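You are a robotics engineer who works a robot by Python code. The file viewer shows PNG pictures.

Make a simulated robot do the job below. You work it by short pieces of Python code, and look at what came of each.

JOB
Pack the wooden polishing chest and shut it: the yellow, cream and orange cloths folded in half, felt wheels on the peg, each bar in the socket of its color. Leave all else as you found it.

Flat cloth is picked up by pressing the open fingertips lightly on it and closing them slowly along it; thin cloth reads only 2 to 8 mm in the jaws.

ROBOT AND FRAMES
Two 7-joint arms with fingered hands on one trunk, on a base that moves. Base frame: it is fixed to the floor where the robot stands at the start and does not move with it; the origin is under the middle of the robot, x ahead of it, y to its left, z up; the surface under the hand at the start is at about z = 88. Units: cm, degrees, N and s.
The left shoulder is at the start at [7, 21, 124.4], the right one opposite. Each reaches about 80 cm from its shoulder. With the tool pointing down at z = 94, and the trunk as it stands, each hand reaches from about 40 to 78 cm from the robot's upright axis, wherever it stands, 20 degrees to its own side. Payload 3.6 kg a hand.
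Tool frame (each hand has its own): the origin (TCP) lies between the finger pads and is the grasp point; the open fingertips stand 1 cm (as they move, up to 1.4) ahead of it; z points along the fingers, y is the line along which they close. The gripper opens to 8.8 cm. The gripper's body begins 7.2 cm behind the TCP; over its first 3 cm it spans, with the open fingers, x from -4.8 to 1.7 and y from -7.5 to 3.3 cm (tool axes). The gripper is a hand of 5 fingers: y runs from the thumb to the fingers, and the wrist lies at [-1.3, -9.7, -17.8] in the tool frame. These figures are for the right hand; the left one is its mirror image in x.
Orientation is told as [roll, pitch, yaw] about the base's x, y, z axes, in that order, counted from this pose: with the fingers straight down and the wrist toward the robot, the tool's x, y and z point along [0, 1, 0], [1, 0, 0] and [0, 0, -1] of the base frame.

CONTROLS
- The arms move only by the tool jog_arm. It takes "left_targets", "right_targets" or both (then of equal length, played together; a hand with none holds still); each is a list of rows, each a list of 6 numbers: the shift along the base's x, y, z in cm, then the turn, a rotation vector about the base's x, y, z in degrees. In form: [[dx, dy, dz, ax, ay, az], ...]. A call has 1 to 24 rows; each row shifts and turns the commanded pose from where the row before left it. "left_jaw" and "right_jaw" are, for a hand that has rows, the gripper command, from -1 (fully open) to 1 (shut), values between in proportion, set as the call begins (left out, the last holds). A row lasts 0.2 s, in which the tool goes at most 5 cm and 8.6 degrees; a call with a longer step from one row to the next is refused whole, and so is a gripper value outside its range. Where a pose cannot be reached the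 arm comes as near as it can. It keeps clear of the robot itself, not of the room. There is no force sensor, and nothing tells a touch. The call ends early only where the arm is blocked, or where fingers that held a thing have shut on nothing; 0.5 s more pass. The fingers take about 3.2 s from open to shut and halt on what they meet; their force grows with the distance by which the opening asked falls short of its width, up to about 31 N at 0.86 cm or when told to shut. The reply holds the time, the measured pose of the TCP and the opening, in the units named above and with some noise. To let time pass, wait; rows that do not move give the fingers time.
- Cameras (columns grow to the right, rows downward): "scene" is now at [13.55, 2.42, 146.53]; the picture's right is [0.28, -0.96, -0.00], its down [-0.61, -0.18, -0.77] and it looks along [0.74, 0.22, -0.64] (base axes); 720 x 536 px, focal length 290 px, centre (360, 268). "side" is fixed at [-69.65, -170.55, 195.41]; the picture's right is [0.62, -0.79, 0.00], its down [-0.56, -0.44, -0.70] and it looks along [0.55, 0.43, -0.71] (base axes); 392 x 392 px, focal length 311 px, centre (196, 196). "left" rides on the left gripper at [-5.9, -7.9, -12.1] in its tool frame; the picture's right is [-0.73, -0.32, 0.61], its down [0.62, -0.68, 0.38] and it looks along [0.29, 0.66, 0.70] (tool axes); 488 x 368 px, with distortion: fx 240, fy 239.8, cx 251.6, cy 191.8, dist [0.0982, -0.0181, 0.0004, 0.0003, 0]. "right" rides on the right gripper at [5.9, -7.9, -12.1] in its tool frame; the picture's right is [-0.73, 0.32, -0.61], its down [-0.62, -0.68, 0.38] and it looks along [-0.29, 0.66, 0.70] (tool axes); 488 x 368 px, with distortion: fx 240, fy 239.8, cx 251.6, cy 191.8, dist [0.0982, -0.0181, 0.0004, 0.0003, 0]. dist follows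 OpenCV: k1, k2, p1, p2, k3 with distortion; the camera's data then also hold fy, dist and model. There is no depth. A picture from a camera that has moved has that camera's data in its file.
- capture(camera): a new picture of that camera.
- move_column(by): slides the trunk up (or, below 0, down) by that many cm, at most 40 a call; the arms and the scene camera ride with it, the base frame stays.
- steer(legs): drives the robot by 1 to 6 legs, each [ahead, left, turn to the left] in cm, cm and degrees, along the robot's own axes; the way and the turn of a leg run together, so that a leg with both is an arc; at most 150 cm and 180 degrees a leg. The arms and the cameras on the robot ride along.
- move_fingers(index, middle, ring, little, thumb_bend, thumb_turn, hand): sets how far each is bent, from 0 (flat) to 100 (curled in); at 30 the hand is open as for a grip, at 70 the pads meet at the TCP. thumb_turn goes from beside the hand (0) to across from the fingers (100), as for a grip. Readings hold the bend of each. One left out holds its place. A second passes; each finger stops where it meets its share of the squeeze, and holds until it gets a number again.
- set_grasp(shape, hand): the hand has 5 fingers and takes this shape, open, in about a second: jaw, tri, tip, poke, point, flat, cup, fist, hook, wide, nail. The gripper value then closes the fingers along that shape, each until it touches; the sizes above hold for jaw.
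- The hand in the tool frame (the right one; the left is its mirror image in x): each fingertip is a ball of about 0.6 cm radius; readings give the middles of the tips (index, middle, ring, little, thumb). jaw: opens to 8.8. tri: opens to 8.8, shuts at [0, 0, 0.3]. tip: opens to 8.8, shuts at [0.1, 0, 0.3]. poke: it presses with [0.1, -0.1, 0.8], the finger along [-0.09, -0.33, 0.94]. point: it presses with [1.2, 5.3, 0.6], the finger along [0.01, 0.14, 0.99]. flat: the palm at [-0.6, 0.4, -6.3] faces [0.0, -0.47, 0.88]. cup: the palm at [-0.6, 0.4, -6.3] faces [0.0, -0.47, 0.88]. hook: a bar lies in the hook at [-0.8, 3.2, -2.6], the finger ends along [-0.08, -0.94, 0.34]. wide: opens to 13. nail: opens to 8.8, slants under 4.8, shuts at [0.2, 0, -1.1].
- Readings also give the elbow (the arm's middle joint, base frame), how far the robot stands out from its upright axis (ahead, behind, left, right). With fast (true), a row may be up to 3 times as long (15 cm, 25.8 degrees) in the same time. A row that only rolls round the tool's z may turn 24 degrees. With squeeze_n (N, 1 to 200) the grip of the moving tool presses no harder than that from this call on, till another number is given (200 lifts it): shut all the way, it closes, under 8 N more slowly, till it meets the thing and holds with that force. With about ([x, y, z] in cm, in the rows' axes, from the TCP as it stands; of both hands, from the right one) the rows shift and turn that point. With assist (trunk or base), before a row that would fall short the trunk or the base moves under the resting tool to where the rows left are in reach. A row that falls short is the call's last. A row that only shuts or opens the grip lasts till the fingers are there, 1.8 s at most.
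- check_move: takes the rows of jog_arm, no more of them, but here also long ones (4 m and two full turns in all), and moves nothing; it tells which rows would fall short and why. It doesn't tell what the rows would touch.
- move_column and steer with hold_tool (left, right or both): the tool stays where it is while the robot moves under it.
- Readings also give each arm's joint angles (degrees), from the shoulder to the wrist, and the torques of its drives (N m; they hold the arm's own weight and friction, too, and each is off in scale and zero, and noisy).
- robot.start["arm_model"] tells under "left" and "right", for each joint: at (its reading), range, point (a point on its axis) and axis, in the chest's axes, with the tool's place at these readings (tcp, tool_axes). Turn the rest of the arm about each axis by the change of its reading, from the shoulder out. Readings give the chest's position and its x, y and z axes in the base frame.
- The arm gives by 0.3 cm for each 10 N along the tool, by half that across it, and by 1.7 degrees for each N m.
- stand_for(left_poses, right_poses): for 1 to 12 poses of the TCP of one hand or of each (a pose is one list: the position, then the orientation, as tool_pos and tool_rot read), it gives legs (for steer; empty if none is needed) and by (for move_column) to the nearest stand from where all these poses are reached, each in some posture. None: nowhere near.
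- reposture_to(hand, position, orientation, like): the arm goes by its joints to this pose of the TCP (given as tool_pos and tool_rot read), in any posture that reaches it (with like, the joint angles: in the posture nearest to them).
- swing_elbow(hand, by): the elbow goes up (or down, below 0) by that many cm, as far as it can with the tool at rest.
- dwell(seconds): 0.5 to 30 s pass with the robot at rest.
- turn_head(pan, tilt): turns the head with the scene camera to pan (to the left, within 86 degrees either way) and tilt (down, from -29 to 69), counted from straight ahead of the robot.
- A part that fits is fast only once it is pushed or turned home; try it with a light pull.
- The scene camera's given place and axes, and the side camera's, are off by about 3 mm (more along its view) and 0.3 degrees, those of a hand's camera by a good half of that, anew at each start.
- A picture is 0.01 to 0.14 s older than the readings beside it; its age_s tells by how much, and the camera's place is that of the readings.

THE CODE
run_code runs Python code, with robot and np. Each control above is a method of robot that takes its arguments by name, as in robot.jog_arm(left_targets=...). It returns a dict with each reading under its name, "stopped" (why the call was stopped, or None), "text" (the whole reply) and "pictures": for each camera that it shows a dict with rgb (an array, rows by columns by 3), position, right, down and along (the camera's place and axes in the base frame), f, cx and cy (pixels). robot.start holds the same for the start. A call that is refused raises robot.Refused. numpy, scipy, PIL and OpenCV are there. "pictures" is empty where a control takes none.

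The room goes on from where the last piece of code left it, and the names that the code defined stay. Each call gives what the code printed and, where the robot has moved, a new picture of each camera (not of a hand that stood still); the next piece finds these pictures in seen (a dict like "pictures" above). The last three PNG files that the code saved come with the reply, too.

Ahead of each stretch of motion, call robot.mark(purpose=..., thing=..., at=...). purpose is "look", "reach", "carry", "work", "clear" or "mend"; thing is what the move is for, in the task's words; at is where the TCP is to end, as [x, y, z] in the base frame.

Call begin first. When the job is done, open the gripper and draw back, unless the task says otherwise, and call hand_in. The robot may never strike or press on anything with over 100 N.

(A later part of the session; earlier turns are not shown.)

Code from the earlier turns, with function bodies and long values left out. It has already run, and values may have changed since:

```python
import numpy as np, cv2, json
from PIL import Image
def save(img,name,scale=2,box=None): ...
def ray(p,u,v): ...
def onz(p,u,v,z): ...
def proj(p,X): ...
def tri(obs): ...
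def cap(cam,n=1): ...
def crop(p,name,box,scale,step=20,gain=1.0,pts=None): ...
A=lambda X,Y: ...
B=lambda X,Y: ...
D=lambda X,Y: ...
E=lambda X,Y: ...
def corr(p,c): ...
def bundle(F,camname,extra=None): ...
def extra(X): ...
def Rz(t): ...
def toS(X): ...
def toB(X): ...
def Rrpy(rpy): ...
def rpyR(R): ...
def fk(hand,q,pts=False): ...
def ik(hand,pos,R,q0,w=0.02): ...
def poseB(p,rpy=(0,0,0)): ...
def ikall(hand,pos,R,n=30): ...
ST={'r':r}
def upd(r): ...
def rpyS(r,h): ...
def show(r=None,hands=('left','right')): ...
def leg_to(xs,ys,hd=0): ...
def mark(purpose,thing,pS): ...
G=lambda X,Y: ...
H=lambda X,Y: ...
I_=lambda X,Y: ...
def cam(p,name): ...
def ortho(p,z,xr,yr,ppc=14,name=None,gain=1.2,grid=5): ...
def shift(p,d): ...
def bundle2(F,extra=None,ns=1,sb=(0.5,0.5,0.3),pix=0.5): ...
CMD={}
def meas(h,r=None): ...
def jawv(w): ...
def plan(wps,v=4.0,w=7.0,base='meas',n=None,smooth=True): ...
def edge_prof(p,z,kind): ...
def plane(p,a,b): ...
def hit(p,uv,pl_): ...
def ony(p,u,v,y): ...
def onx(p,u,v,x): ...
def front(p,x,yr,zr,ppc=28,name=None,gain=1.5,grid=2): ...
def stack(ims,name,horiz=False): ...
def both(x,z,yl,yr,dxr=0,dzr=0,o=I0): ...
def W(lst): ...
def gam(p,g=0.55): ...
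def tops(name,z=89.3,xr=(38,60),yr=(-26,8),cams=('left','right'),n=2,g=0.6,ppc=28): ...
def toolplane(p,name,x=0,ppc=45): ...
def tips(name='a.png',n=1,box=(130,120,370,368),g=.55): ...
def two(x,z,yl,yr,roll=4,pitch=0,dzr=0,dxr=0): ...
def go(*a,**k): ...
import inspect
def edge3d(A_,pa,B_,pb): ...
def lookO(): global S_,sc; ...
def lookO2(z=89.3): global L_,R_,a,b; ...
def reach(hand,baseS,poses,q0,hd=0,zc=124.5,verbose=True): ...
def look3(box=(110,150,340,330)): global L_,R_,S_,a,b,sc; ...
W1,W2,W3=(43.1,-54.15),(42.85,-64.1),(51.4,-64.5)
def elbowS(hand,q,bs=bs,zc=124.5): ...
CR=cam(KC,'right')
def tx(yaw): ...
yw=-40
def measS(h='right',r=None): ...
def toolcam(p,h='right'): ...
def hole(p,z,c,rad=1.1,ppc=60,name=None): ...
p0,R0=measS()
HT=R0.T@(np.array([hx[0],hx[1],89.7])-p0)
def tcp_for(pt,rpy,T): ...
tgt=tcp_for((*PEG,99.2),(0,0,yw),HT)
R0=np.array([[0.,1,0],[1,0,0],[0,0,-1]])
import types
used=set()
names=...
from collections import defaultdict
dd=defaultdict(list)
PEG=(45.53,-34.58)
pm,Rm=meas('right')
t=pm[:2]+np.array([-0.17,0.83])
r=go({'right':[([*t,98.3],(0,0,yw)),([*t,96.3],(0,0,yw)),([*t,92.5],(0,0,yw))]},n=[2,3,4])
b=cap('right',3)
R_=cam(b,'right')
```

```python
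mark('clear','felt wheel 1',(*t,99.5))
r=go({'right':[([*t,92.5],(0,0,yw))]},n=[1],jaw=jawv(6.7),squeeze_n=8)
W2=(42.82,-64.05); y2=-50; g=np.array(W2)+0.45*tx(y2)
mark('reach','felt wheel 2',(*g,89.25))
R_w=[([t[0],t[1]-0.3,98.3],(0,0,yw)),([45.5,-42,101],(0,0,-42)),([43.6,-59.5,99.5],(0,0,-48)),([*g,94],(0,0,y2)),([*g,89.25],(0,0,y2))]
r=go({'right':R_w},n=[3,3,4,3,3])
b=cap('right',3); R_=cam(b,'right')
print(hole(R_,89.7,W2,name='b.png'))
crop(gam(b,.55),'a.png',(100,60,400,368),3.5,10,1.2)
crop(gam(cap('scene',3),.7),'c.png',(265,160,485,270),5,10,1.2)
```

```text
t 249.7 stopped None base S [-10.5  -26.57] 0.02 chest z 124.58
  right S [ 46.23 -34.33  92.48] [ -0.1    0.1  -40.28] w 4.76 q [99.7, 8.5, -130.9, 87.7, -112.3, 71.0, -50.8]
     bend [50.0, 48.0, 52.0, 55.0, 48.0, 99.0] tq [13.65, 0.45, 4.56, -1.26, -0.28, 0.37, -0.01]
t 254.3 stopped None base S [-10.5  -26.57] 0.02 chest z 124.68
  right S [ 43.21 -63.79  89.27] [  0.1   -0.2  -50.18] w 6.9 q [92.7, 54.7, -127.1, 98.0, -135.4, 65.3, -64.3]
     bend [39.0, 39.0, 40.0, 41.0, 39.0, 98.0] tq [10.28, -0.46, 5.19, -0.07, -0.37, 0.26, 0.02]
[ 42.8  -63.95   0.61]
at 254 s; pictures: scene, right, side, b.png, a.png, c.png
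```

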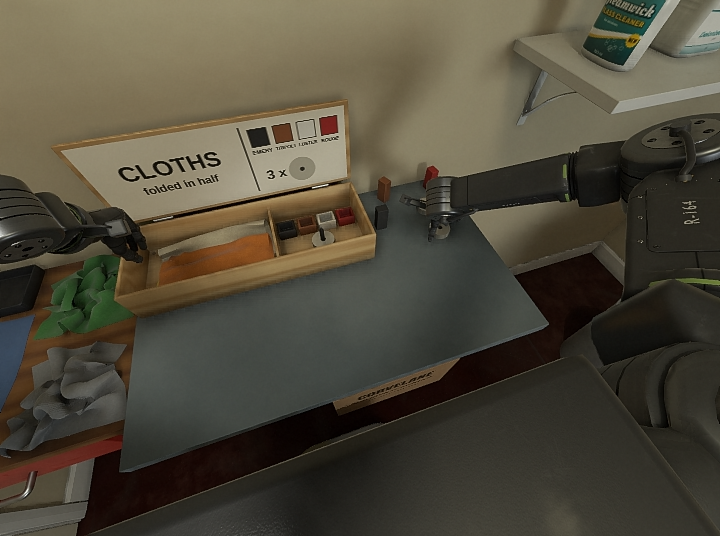

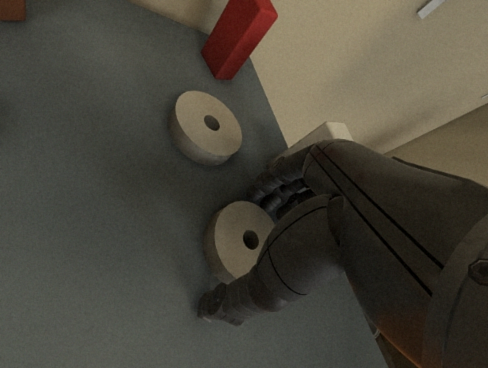

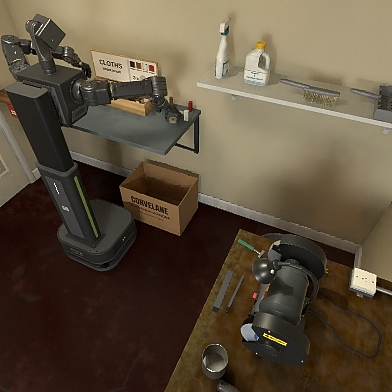

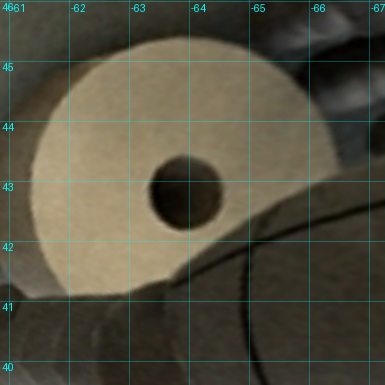

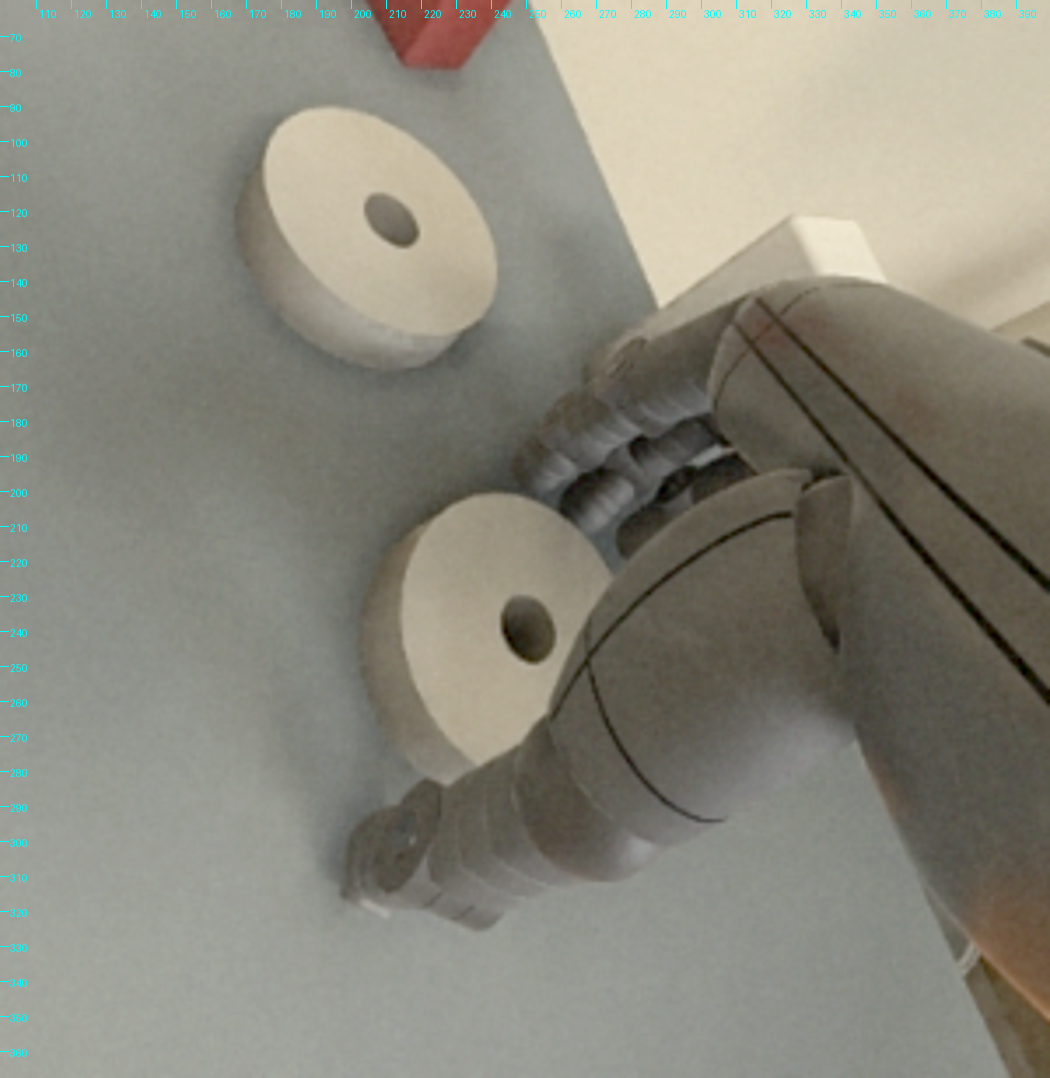

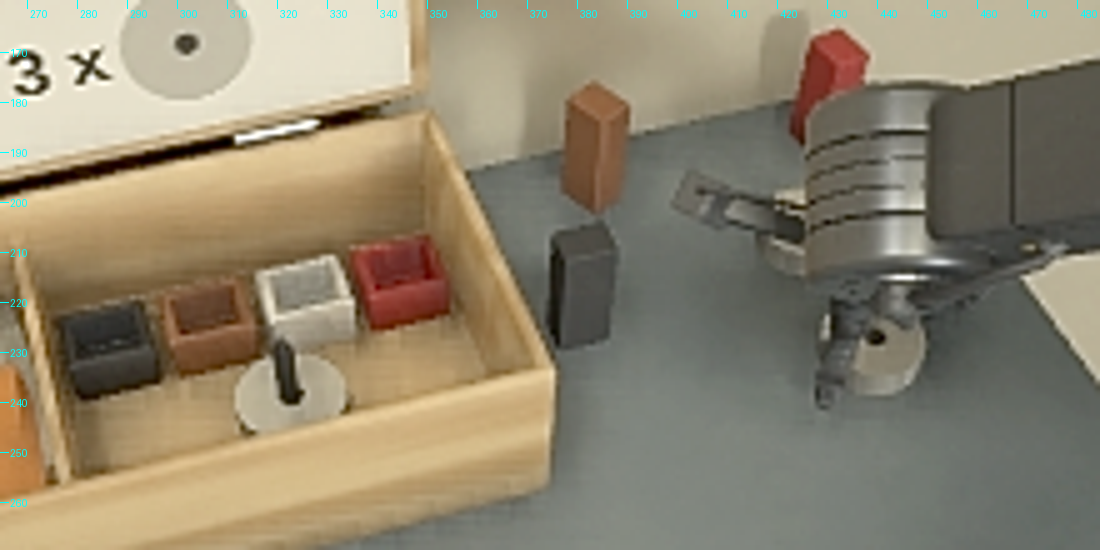

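```python
KD=b; print('W3',hole(R_,89.7,W3))
def grip(h='right',sq=8,jaw=1):
    r=upd(robot.jog_arm(**{h+'_targets':[[0]*6],h+'_jaw':jaw,'squeeze_n':sq})); show(r,[h]); print('    ',r[h+'_fingertips'])
    if r['stopped']: CMD.clear(); raise RuntimeError(r['stopped'])
    return r
r=grip()
b=cap('right',3); R_=cam(b,'right'); hx=hole(R_,89.7,W2); pm,Rm=meas('right'); HT=Rm.T@(np.array([hx[0],hx[1],89.7])-pm); print(hx,HT)
yw=-40
tgt=tcp_for((*PEG,98.8),(0,0,yw),HT); print(tgt)
assert 3.9<r['right_gripper_width']<4.8 and np.linalg.norm(HT-[-0.6,-0.3,-0.45])<0.6
mark('carry','felt wheel 2',tcp_for((*PEG,94.6),(0,0,yw),HT))
r=go({'right':[([43.2,-63.2,95.5],(0,0,y2)),([44.2,-52,100.3],(0,0,-46)),(tgt+[0,-1.8,1.2],(0,0,yw)),(tgt,(0,0,yw))]},n=[3,4,4,2])
b=cap('right',4); R_=cam(b,'right'); sc=cap('scene',3); S_=cam(sc,'scene')
pm,Rm=meas('right'); zt=(pm+Rm@HT)[2]; print('hole now',hole(R_,zt,PEG),zt)
ims=[]
for p in (R_,S_):
    _=ortho(gam(p,.6),92.85,(42,49.5),(-38.5,-31),70,'a.png',1.2,.5); ims.append(Image.open('a.png').copy())
stack(ims,'a.png',True)
crop(gam(b,.55),'b.png',(130,160,330,340),5,10,1.2)
```

```text
W3 [ 51.33 -64.35   0.62]
t 256.4 stopped None base S [-10.5  -26.57] 0.02 chest z 124.68
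  right S [ 43.2  -63.78  89.27] [  0.1   -0.2  -50.08] w 4.37 q [92.8, 54.7, -127.1, 98.1, -135.4, 65.2, -64.3]
     bend [51.0, 50.0, 55.0, 56.0, 49.0, 100.0] tq [10.65, 0.39, 5.13, -0.2, -0.38, 0.18, 0.01]
     [[0.56, 2.71, 0.4], [-0.95, 2.82, 0.36], [-2.27, 2.24, 0.01], [-3.6, 2.28, -0.98], [0.09, -3.11, 0.28]]
[ 42.65 -63.72   0.62] [-0.38 -0.4  -0.43]
[ 46.08 -34.55  98.37]
t 260.1 stopped None base S [-10.5  -26.57] 0.02 chest z 124.46
  right S [ 46.06 -34.42  98.36] [ -0.1   -0.1  -39.88] w 4.37 q [107.9, 10.6, -129.1, 92.8, -106.9, 73.3, -53.8]
     bend [51.0, 50.0, 56.0, 56.0, 49.0, 100.0] tq [12.6, 1.68, 4.37, -1.54, -0.43, 0.21, 0.03]
hole now [ 45.46 -34.44   0.62] 98.79200899738245
at 260 s; pictures: scene, right, side, a.png, b.png
```

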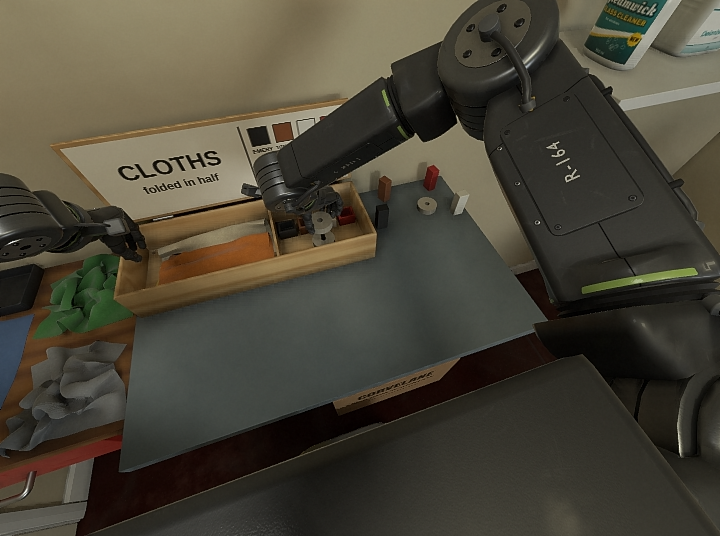

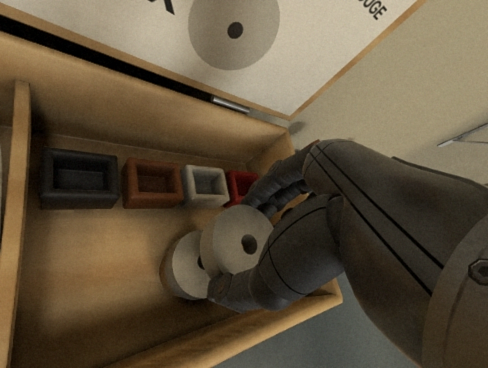

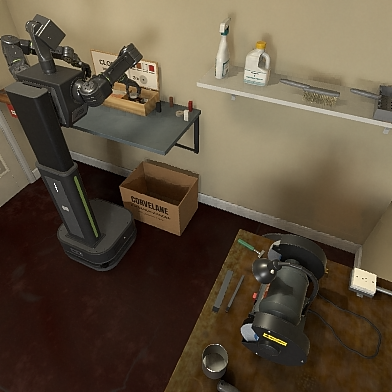

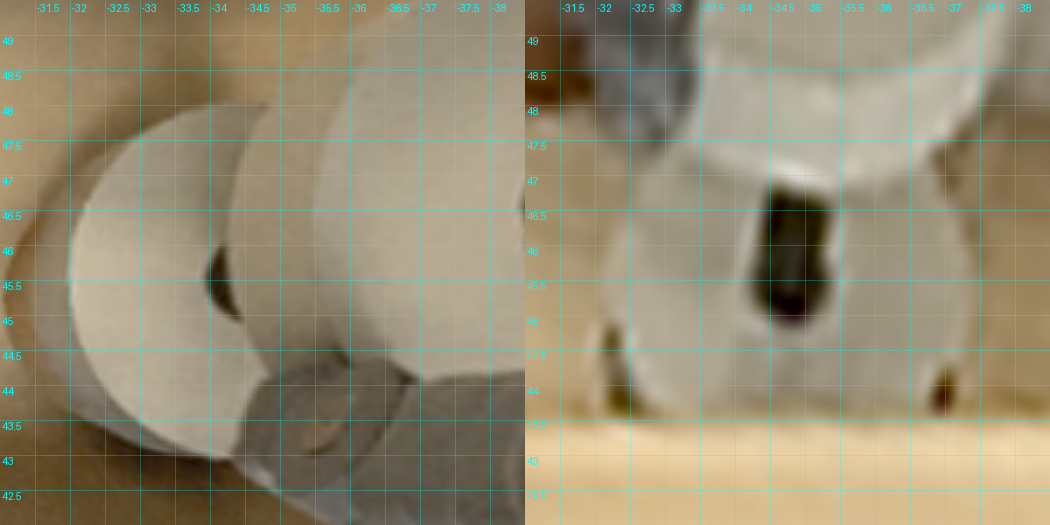

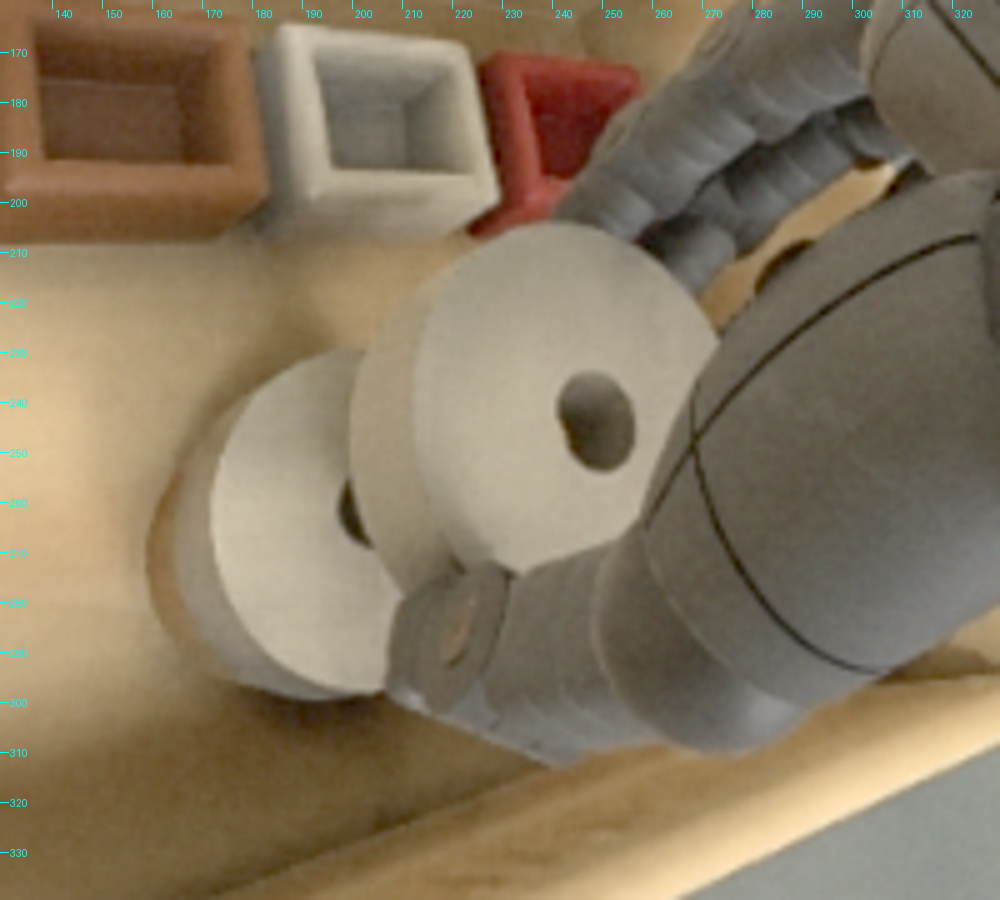

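```python
pm,Rm=meas('right'); t=pm[:2]+np.array([0.07,-0.15])
r=go({'right':[([*t,97.6],(0,0,yw)),([*t,94.18],(0,0,yw))]},n=[1,4])
b=cap('right',3); R_=cam(b,'right'); print(hole(R_,94.6,PEG))
crop(gam(b,.55),'a.png',(130,160,330,340),5,10,1.2)
# bars: fit a box to picked corners
def boxpts(c,L,Wd,Hh):
    x,y,a=c; R=Rz(a)[:2,:2]; out={}
    for nm,(i,j) in {'bl':(1,1),'br':(1,-1),'fr':(-1,-1),'fl':(-1,1)}.items():
        p=np.array([x,y])+R@np.array([i*Wd/2,j*L/2]); out['t'+nm]=[*p,88+Hh]; out['b'+nm]=[*p,88]
    return out
for nm,pts in {'black':[(143,140.5),(183.5,148),(187.5,174),(144.5,170.5)],'brown':[(183.5,54.5),(202,56),(217.5,82),(199.5,82.5)],'red':[(292,98.5),(302,100.5),(309.5,117),(300,118.5)]}.items():
    print(nm,[toS(onz(CR,u,v,94.7))[:2].round(2).tolist() if False else None for u,v in pts][:0],[np.round(toS(ray(CR,u,v)[0]+ray(CR,u,v)[1]*(94.7-ray(CR,u,v)[0][2])/ray(CR,u,v)[1][2])[:2],2).tolist() for u,v in pts])
for nm,pts in {'black':[(117,184),(118.5,207),(154.5,207.5)],'brown':[(158,103.5),(171.5,126),(188,123.5)],'red':[(259.5,129),(266,144),(275.5,144)]}.items():
    print(nm,'foot',[np.round(toS(ray(CR,u,v)[0]+ray(CR,u,v)[1]*(88-ray(CR,u,v)[0][2])/ray(CR,u,v)[1][2])[:2],2).tolist() for u,v in pts])
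```

```text
t 261.6 stopped None base S [-10.5  -26.57] 0.02 chest z 124.46
  right S [ 46.11 -34.65  94.12] [ -0.2   -0.1  -39.88] w 4.33 q [102.8, 9.3, -131.2, 90.1, -110.7, 71.1, -51.3]
     bend [51.0, 50.0, 56.0, 56.0, 49.0, 100.0] tq [12.95, 0.41, 4.35, -1.76, -0.43, 0.23, 0.03]
[ 45.55 -34.62   0.62]
black [] [[49.95, -49.06], [49.91, -51.65], [47.9, -51.63], [47.87, -48.95]]
brown [] [[59.08, -53.13], [59.93, -55.0], [57.53, -56.08], [56.64, -54.12]]
red [] [[59.66, -67.28], [60.08, -69.43], [57.65, -69.85], [56.8, -67.57]]
black foot [[49.99, -49.03], [48.03, -49.04], [47.95, -51.69]]
brown foot [[59.42, -53.27], [56.96, -54.33], [57.8, -56.29]]
red foot [[59.89, -67.67], [57.47, -68.16], [57.86, -70.26]]
at 262 s; pictures: scene, right, side, a.png
```

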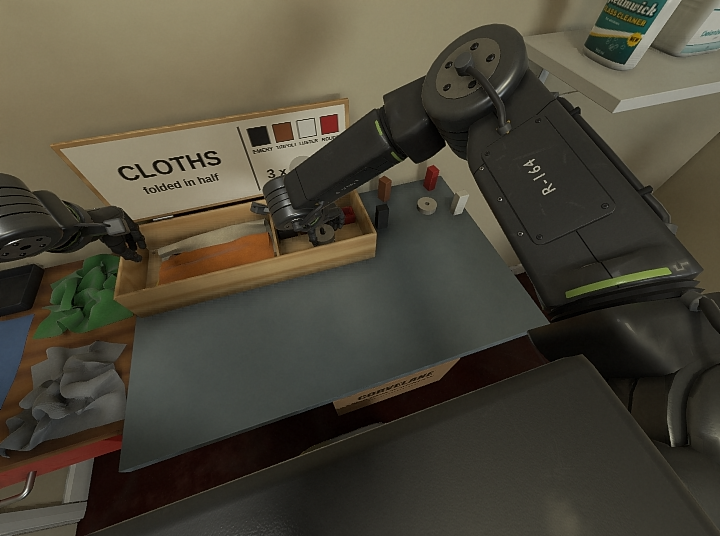

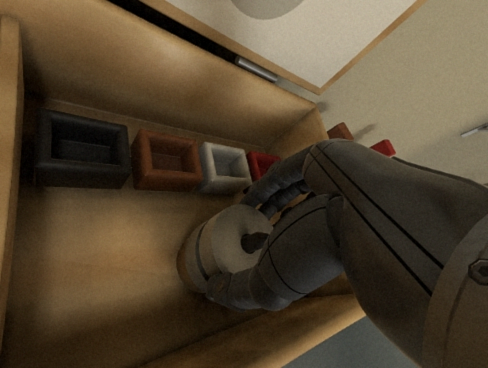

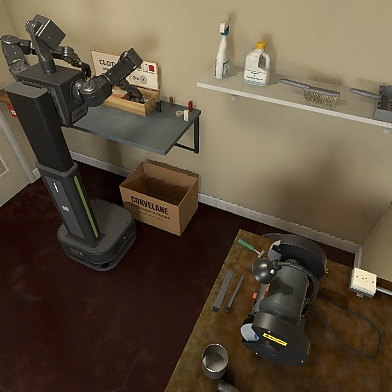

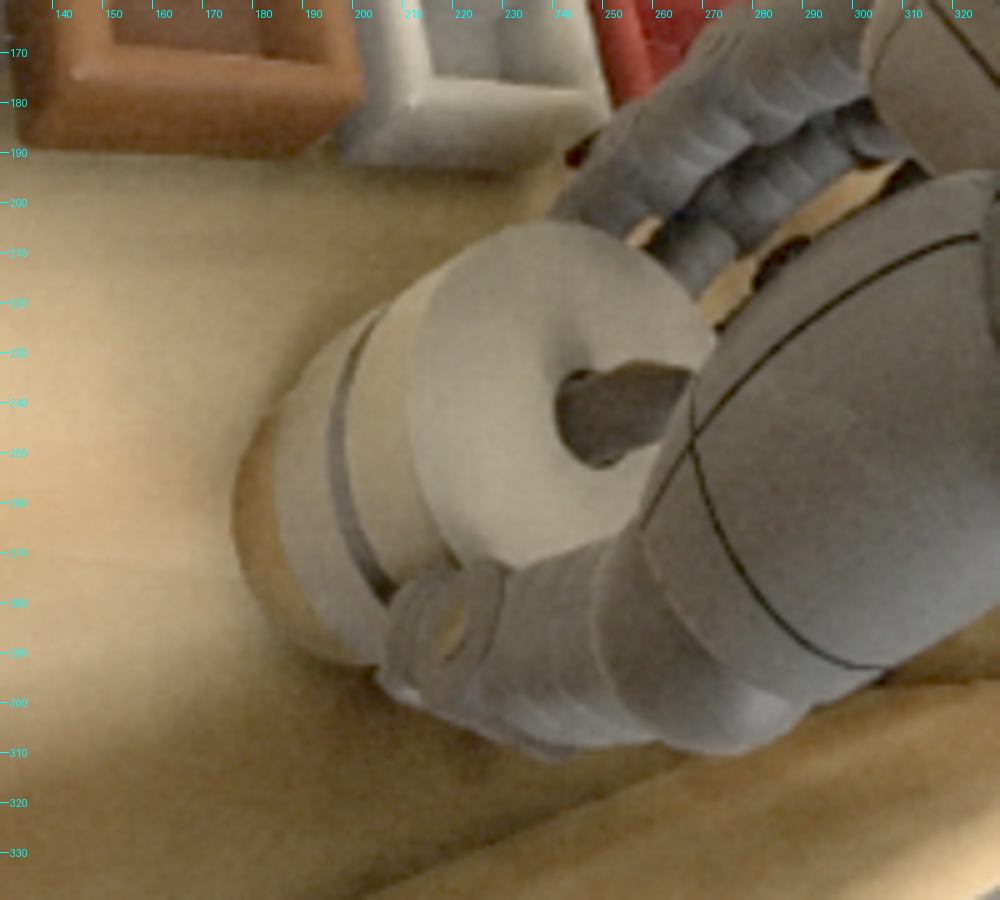

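```python
mark('clear','felt wheel 2',(*t,99.5))
r=go({'right':[([*t,93.9],(0,0,yw)),([*t,93.9],(0,0,yw))]},n=[1,3],jaw=jawv(6.7),squeeze_n=8,base='cmd')
W3=(51.35,-64.4); y3=-30; g=np.array(W3)+0.45*tx(y3)
mark('reach','felt wheel 3',(*g,89.25))
R_w=[([t[0],t[1]-0.3,98.8],(0,0,yw)),([47,-42,101],(0,0,-38)),([51.0,-60,99.5],(0,0,-32)),([*g,94.5],(0,0,y3)),([*g,89.25],(0,0,y3))]
r=go({'right':R_w},n=[2,3,5,3,3])
b=cap('right',3); R_=cam(b,'right')
print(hole(R_,89.7,W3))
crop(gam(b,.55),'a.png',(100,20,400,368),3.2,10,1.2)
crop(gam(cap('scene',3),.7),'c.png',(265,160,485,270),5,10,1.2)
```

```text
t 262.8 stopped None base S [-10.5  -26.57] 0.02 chest z 124.46
  right S [ 46.12 -34.69  93.89] [ -0.1   -0.1  -39.88] w 6.94 q [102.5, 9.3, -131.4, 89.9, -111.0, 70.9, -51.1]
     bend [39.0, 40.0, 40.0, 43.0, 39.0, 99.0] tq [13.27, 1.08, 4.46, -1.49, -0.34, 0.29, -0.01]
t 267.1 stopped None base S [-10.5  -26.57] 0.02 chest z 124.58
  right S [ 51.57 -63.99  89.2 ] [  0.1    0.1  -30.18] w 6.86 q [88.5, 48.5, -121.8, 77.8, -128.7, 45.6, -92.8]
     bend [39.0, 40.0, 40.0, 43.0, 39.0, 98.0] tq [12.14, 0.27, 5.15, -0.87, -0.32, 0.04, 0.03]
[ 51.36 -64.35   0.61]
at 267 s; pictures: scene, right, side, a.png, c.png
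```

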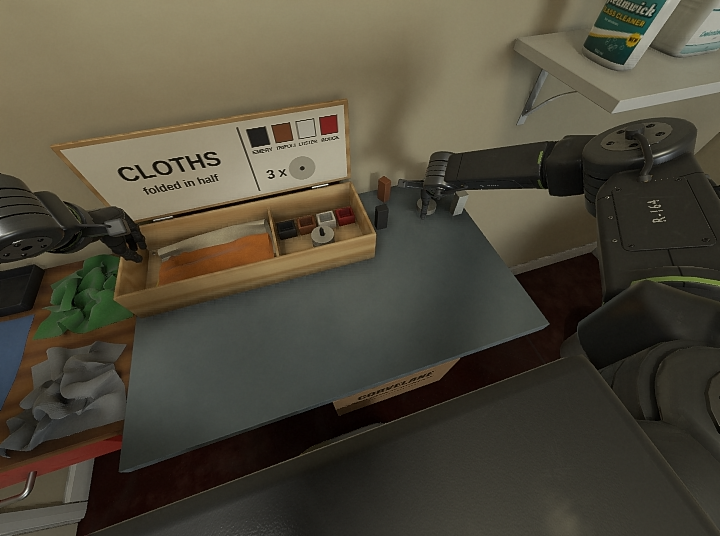

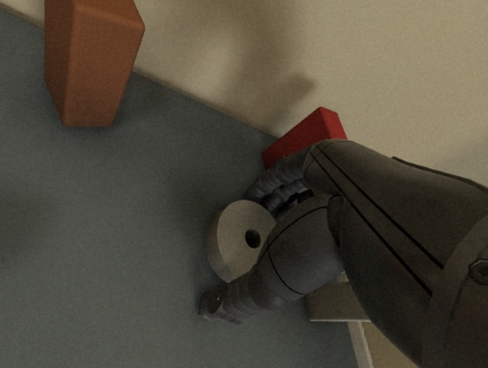

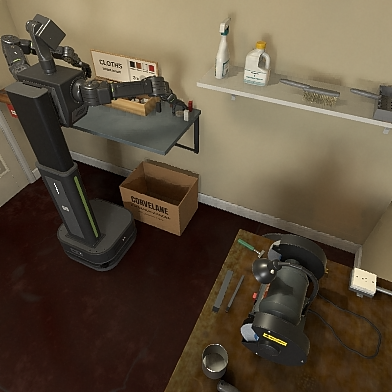

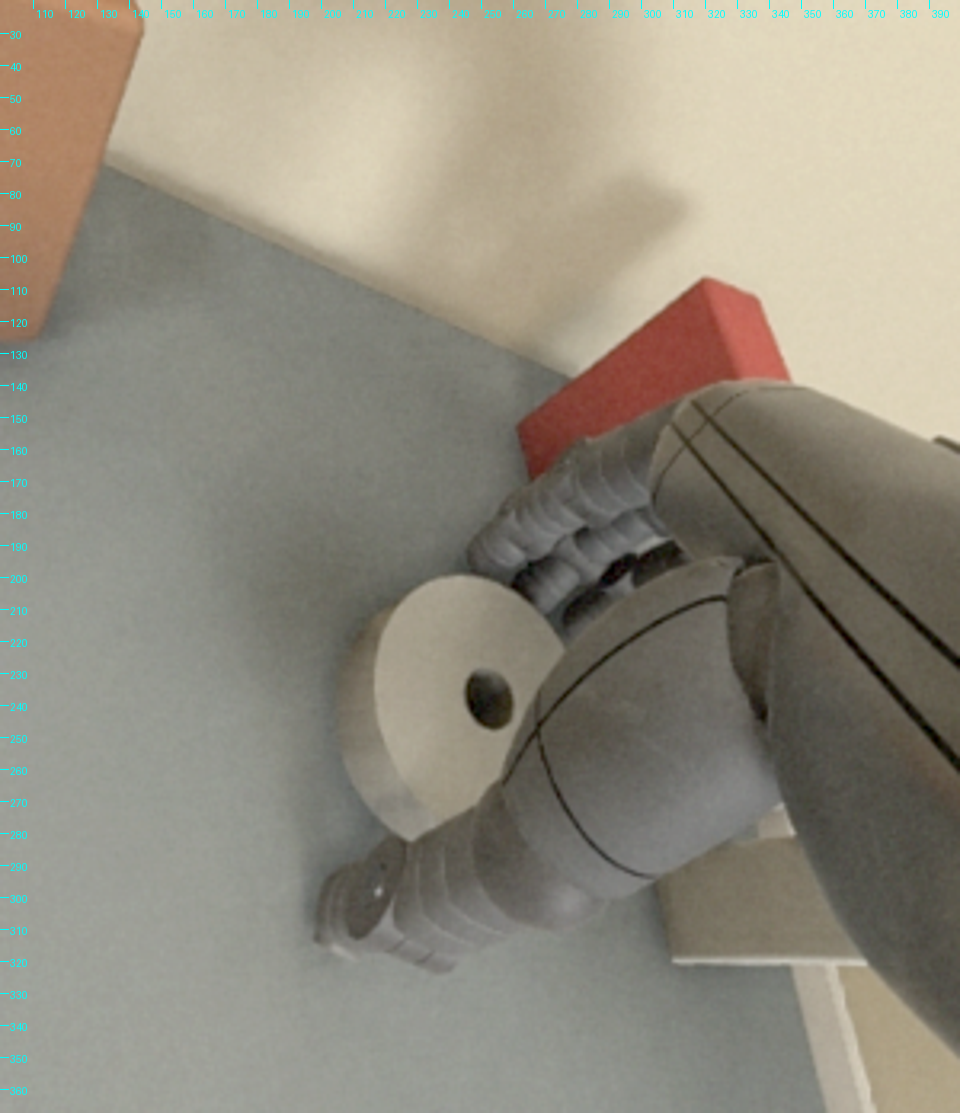

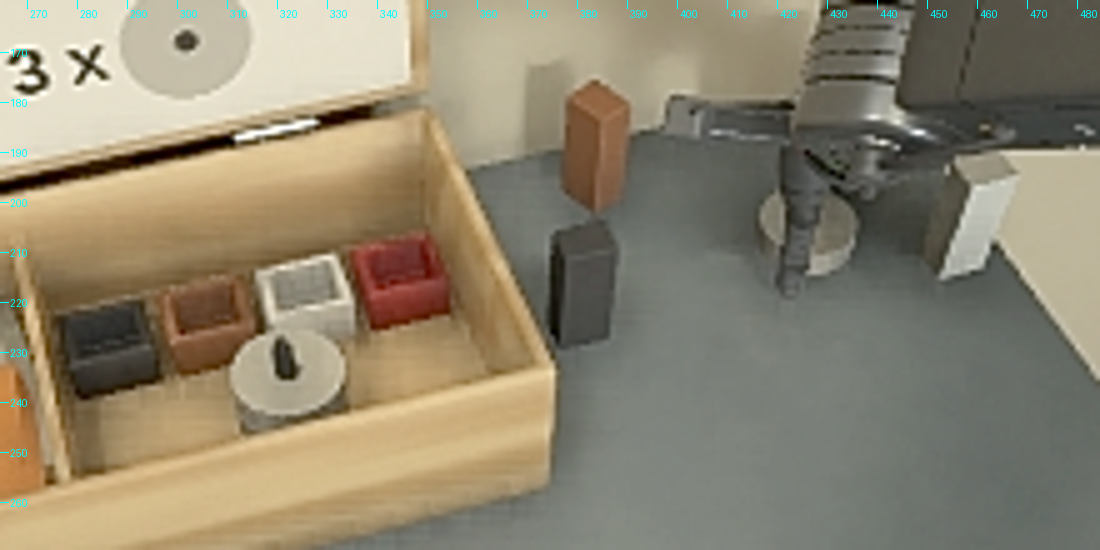

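```python
KE=b
r=grip()
b=cap('right',3); R_=cam(b,'right'); hx=hole(R_,89.7,W3); pm,Rm=meas('right'); HT=Rm.T@(np.array([hx[0],hx[1],89.7])-pm); print(hx,HT)
yw=-35; PEG=(45.54,-34.62)
tgt=tcp_for((*PEG,98.8),(0,0,yw),HT); print(tgt)
assert 3.9<r['right_gripper_width']<4.8 and np.linalg.norm(HT-[-0.5,-0.3,-0.45])<0.6
mark('carry','felt wheel 3',tcp_for((*PEG,95.9),(0,0,yw),HT))
r=go({'right':[([51.3,-63.3,95.8],(0,0,y3)),([49,-52,100.3],(0,0,-32)),(tgt+[0.2,-1.8,1.2],(0,0,yw)),(tgt,(0,0,yw))]},n=[3,4,4,2])
b=cap('right',4); R_=cam(b,'right'); sc=cap('scene',3); S_=cam(sc,'scene')
pm,Rm=meas('right'); zt=(pm+Rm@HT)[2]; print('hole now',hole(R_,zt,PEG),zt)
ims=[]
for p in (R_,S_):
    _=ortho(gam(p,.6),94.3,(42,49.5),(-38.5,-31),70,'a.png',1.2,.5); ims.append(Image.open('a.png').copy())
stack(ims,'a.png',True)
KF=b
_=ortho(gam(R_,.6),91.3,(49,58),(-45,-24),55,'b.png',1.3,1)
```

```text
t 269.4 stopped None base S [-10.5  -26.57] 0.02 chest z 124.58
  right S [ 51.57 -63.97  89.19] [  0.1    0.1  -30.18] w 4.21 q [88.5, 48.5, -121.8, 77.7, -128.7, 45.5, -92.8]
     bend [53.0, 51.0, 56.0, 57.0, 50.0, 100.0] tq [12.13, 0.71, 5.11, -0.88, -0.31, 0.0, 0.01]
     [[0.53, 2.38, 0.45], [-0.89, 2.72, 0.31], [-2.28, 2.2, 0.01], [-3.68, 2.13, -0.93], [0.06, -3.2, 0.31]]
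[ 50.93 -64.12   0.61] [-0.46 -0.48 -0.51]
[ 46.19 -34.52  98.29]
t 273.2 stopped None base S [-10.5  -26.57] 0.02 chest z 124.62
  right S [ 46.24 -34.49  98.29] [  0.1    0.   -34.88] w 4.13 q [106.0, 13.6, -126.7, 94.4, -111.7, 72.9, -57.5]
     bend [54.0, 52.0, 57.0, 59.0, 49.0, 100.0] tq [12.59, 1.44, 4.73, -1.58, -0.45, 0.21, -0.01]
hole now [ 45.47 -34.52   0.61] 98.79916690435597
at 273 s; pictures: scene, right, side, a.png, b.png
```

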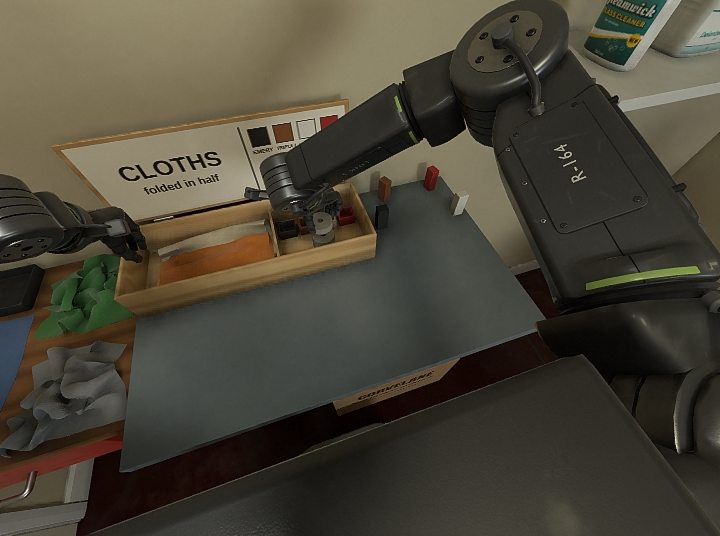

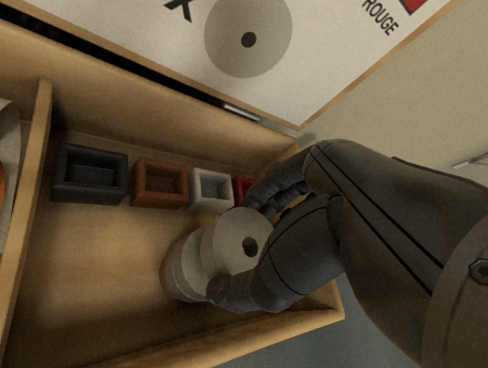

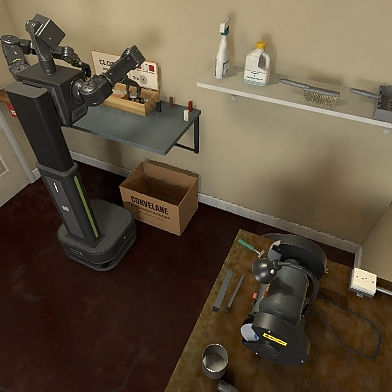

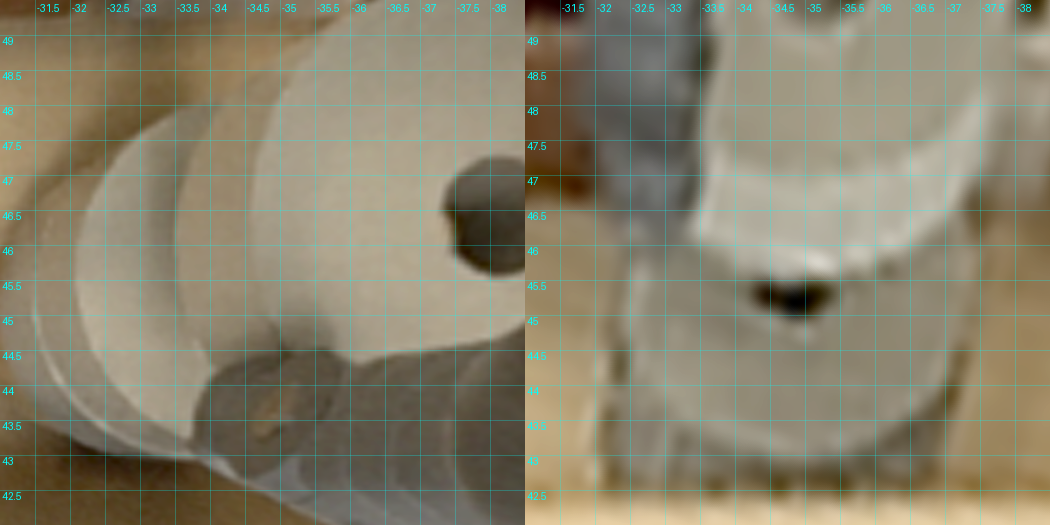

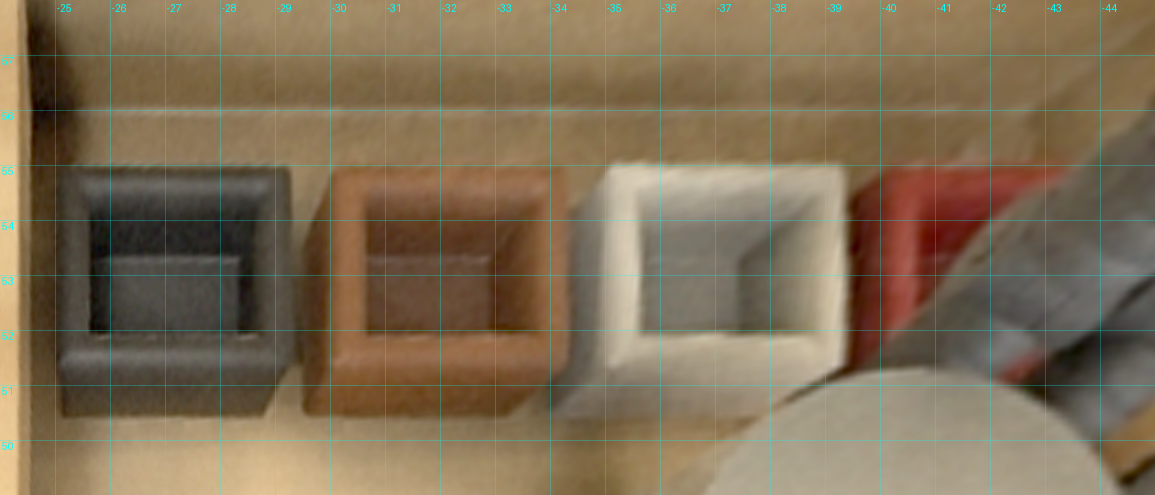

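```python
pm,Rm=meas('right'); t=pm[:2]+np.array([0.07,-0.1])
r=go({'right':[([*t,97.5],(0,0,yw)),([*t,95.45],(0,0,yw))]},n=[1,3])
b=cap('right',3); R_=cam(b,'right'); print(hole(R_,95.95,PEG))
crop(gam(b,.55),'a.png',(130,160,330,340),5,10,1.2)
```

```text
t 274.6 stopped None base S [-10.5  -26.57] 0.02 chest z 124.62
  right S [ 46.22 -34.67  95.46] [  0.1    0.   -34.88] w 4.1 q [102.7, 12.8, -128.2, 92.8, -114.5, 71.4, -55.7]
     bend [53.0, 52.0, 57.0, 59.0, 49.0, 99.0] tq [12.8, 1.27, 4.62, -1.23, -0.45, 0.21, 0.04]
[ 45.49 -34.66   0.62]
at 275 s; pictures: scene, right, side, a.png
```

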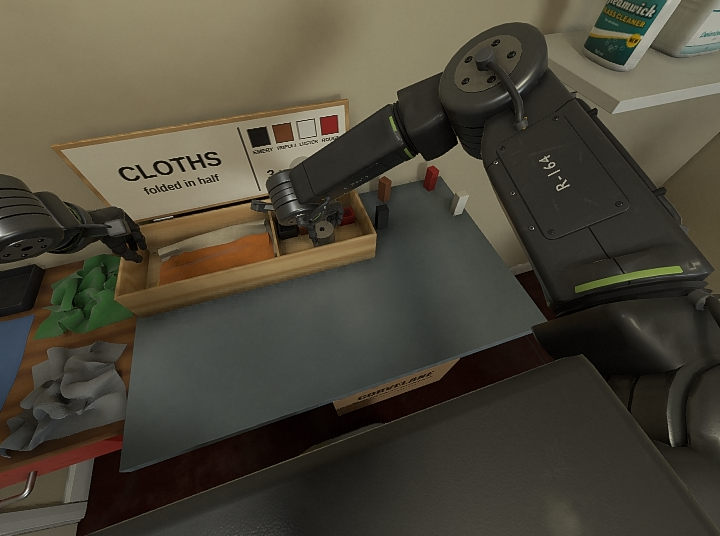

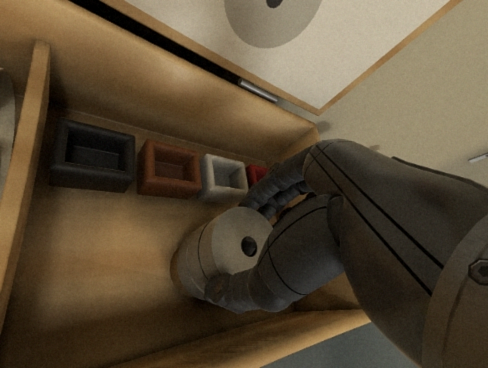

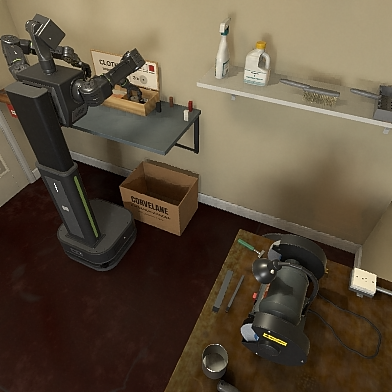

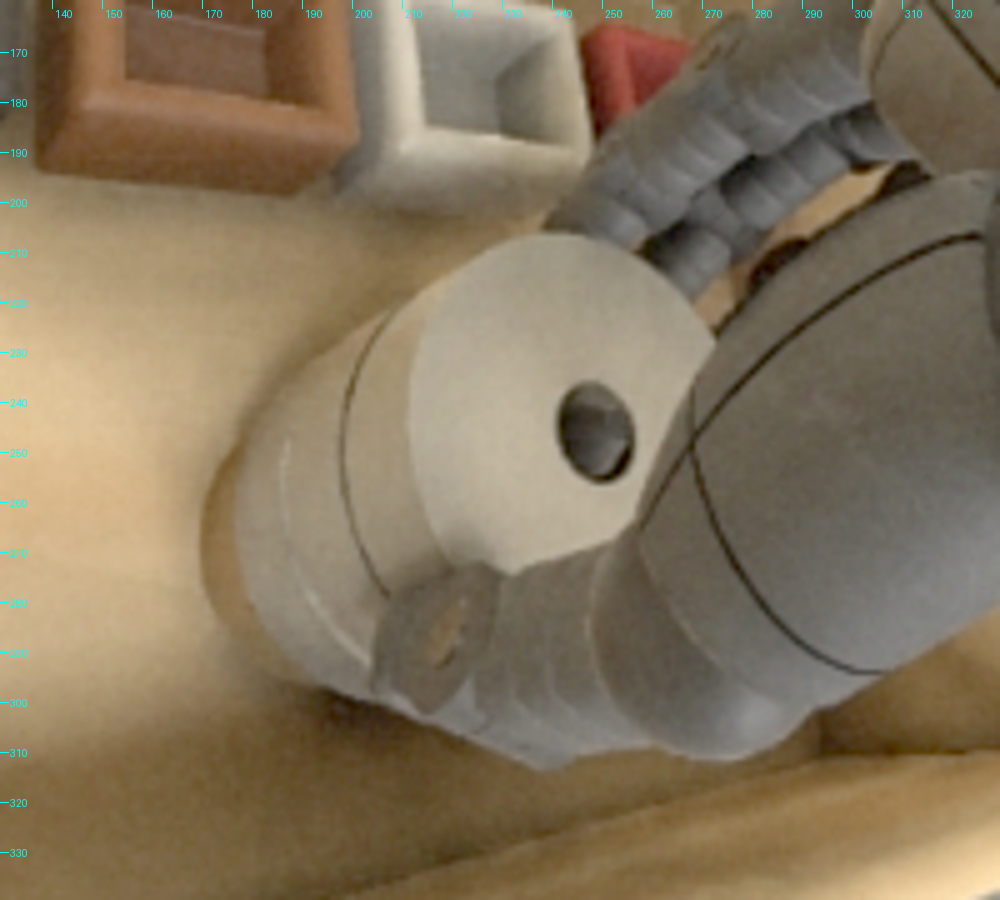

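```python
mark('clear','felt wheel 3',(*t,100))
r=go({'right':[([*t,95.4],(0,0,yw))]},n=[4],jaw=jawv(6.5),squeeze_n=8,base='cmd')
BK=(48.95,-50.33)
mark('reach','black bar',(48.95,-50.1,94.0))
r=go({'right':[([t[0],t[1]-0.5,99.3],(0,0,yw+3)),([47.5,-42,101],(0,-2,-18)),([48.7,-50.1,99],(0,-5,0))]},n=[2,3,3])
r=upd(robot.set_grasp(shape='tri',hand='right')); show(r,['right']); print(r['right_fingertips'])
b=cap('right',4); R_=cam(b,'right'); sc=cap('scene',3)
crop(gam(b,.55),'a.png',(100,100,400,368),3.5,10,1.2)
crop(gam(sc,.7),'b.png',(265,130,485,270),5,10,1.2)
crop(cap('side',4),'c.png',(120,60,200,130),12,10,1.2)
```

```text
t 276.5 stopped None base S [-10.5  -26.57] 0.02 chest z 124.62
  right S [ 46.31 -34.69  95.39] [  0.1    0.   -34.88] w 6.51 q [102.6, 12.7, -128.2, 92.5, -114.5, 71.3, -55.8]
     bend [40.0, 40.0, 41.0, 40.0, 41.0, 99.0] tq [12.79, 0.3, 4.68, -1.6, -0.37, 0.23, -0.04]
t 278.6 stopped None base S [-10.5  -26.57] 0.02 chest z 124.58
  right S [ 48.62 -50.16  99.03] [-0.3  -4.7  -0.18] w 6.51 q [103.1, 50.6, -123.1, 104.1, -132.8, 46.6, -102.7]
     bend [40.0, 40.0, 41.0, 40.0, 41.0, 99.0] tq [11.06, -1.01, 6.07, -0.48, -0.42, -0.03, 0.03]
t 279.5 stopped None base S [-10.5  -26.57] 0.02 chest z 124.58
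  right S [ 48.63 -50.16  99.06] [-0.3  -4.7  -0.38] w 8.23 q [103.2, 50.5, -123.1, 104.1, -132.7, 46.7, -102.6]
     bend [31.0, 31.0, 92.0, 93.0, 34.0, 97.0] tq [11.31, -1.33, 6.01, -0.48, -0.35, -0.07, 0.02]
[[0.68, 4.72, 0.24], [-0.74, 4.96, 0.45], [-2.04, -0.57, -4.17], [-2.98, -0.73, -4.69], [-0.04, -4.97, 0.06]]
at 279 s; pictures: scene, right, side, a.png, b.png, c.png
```

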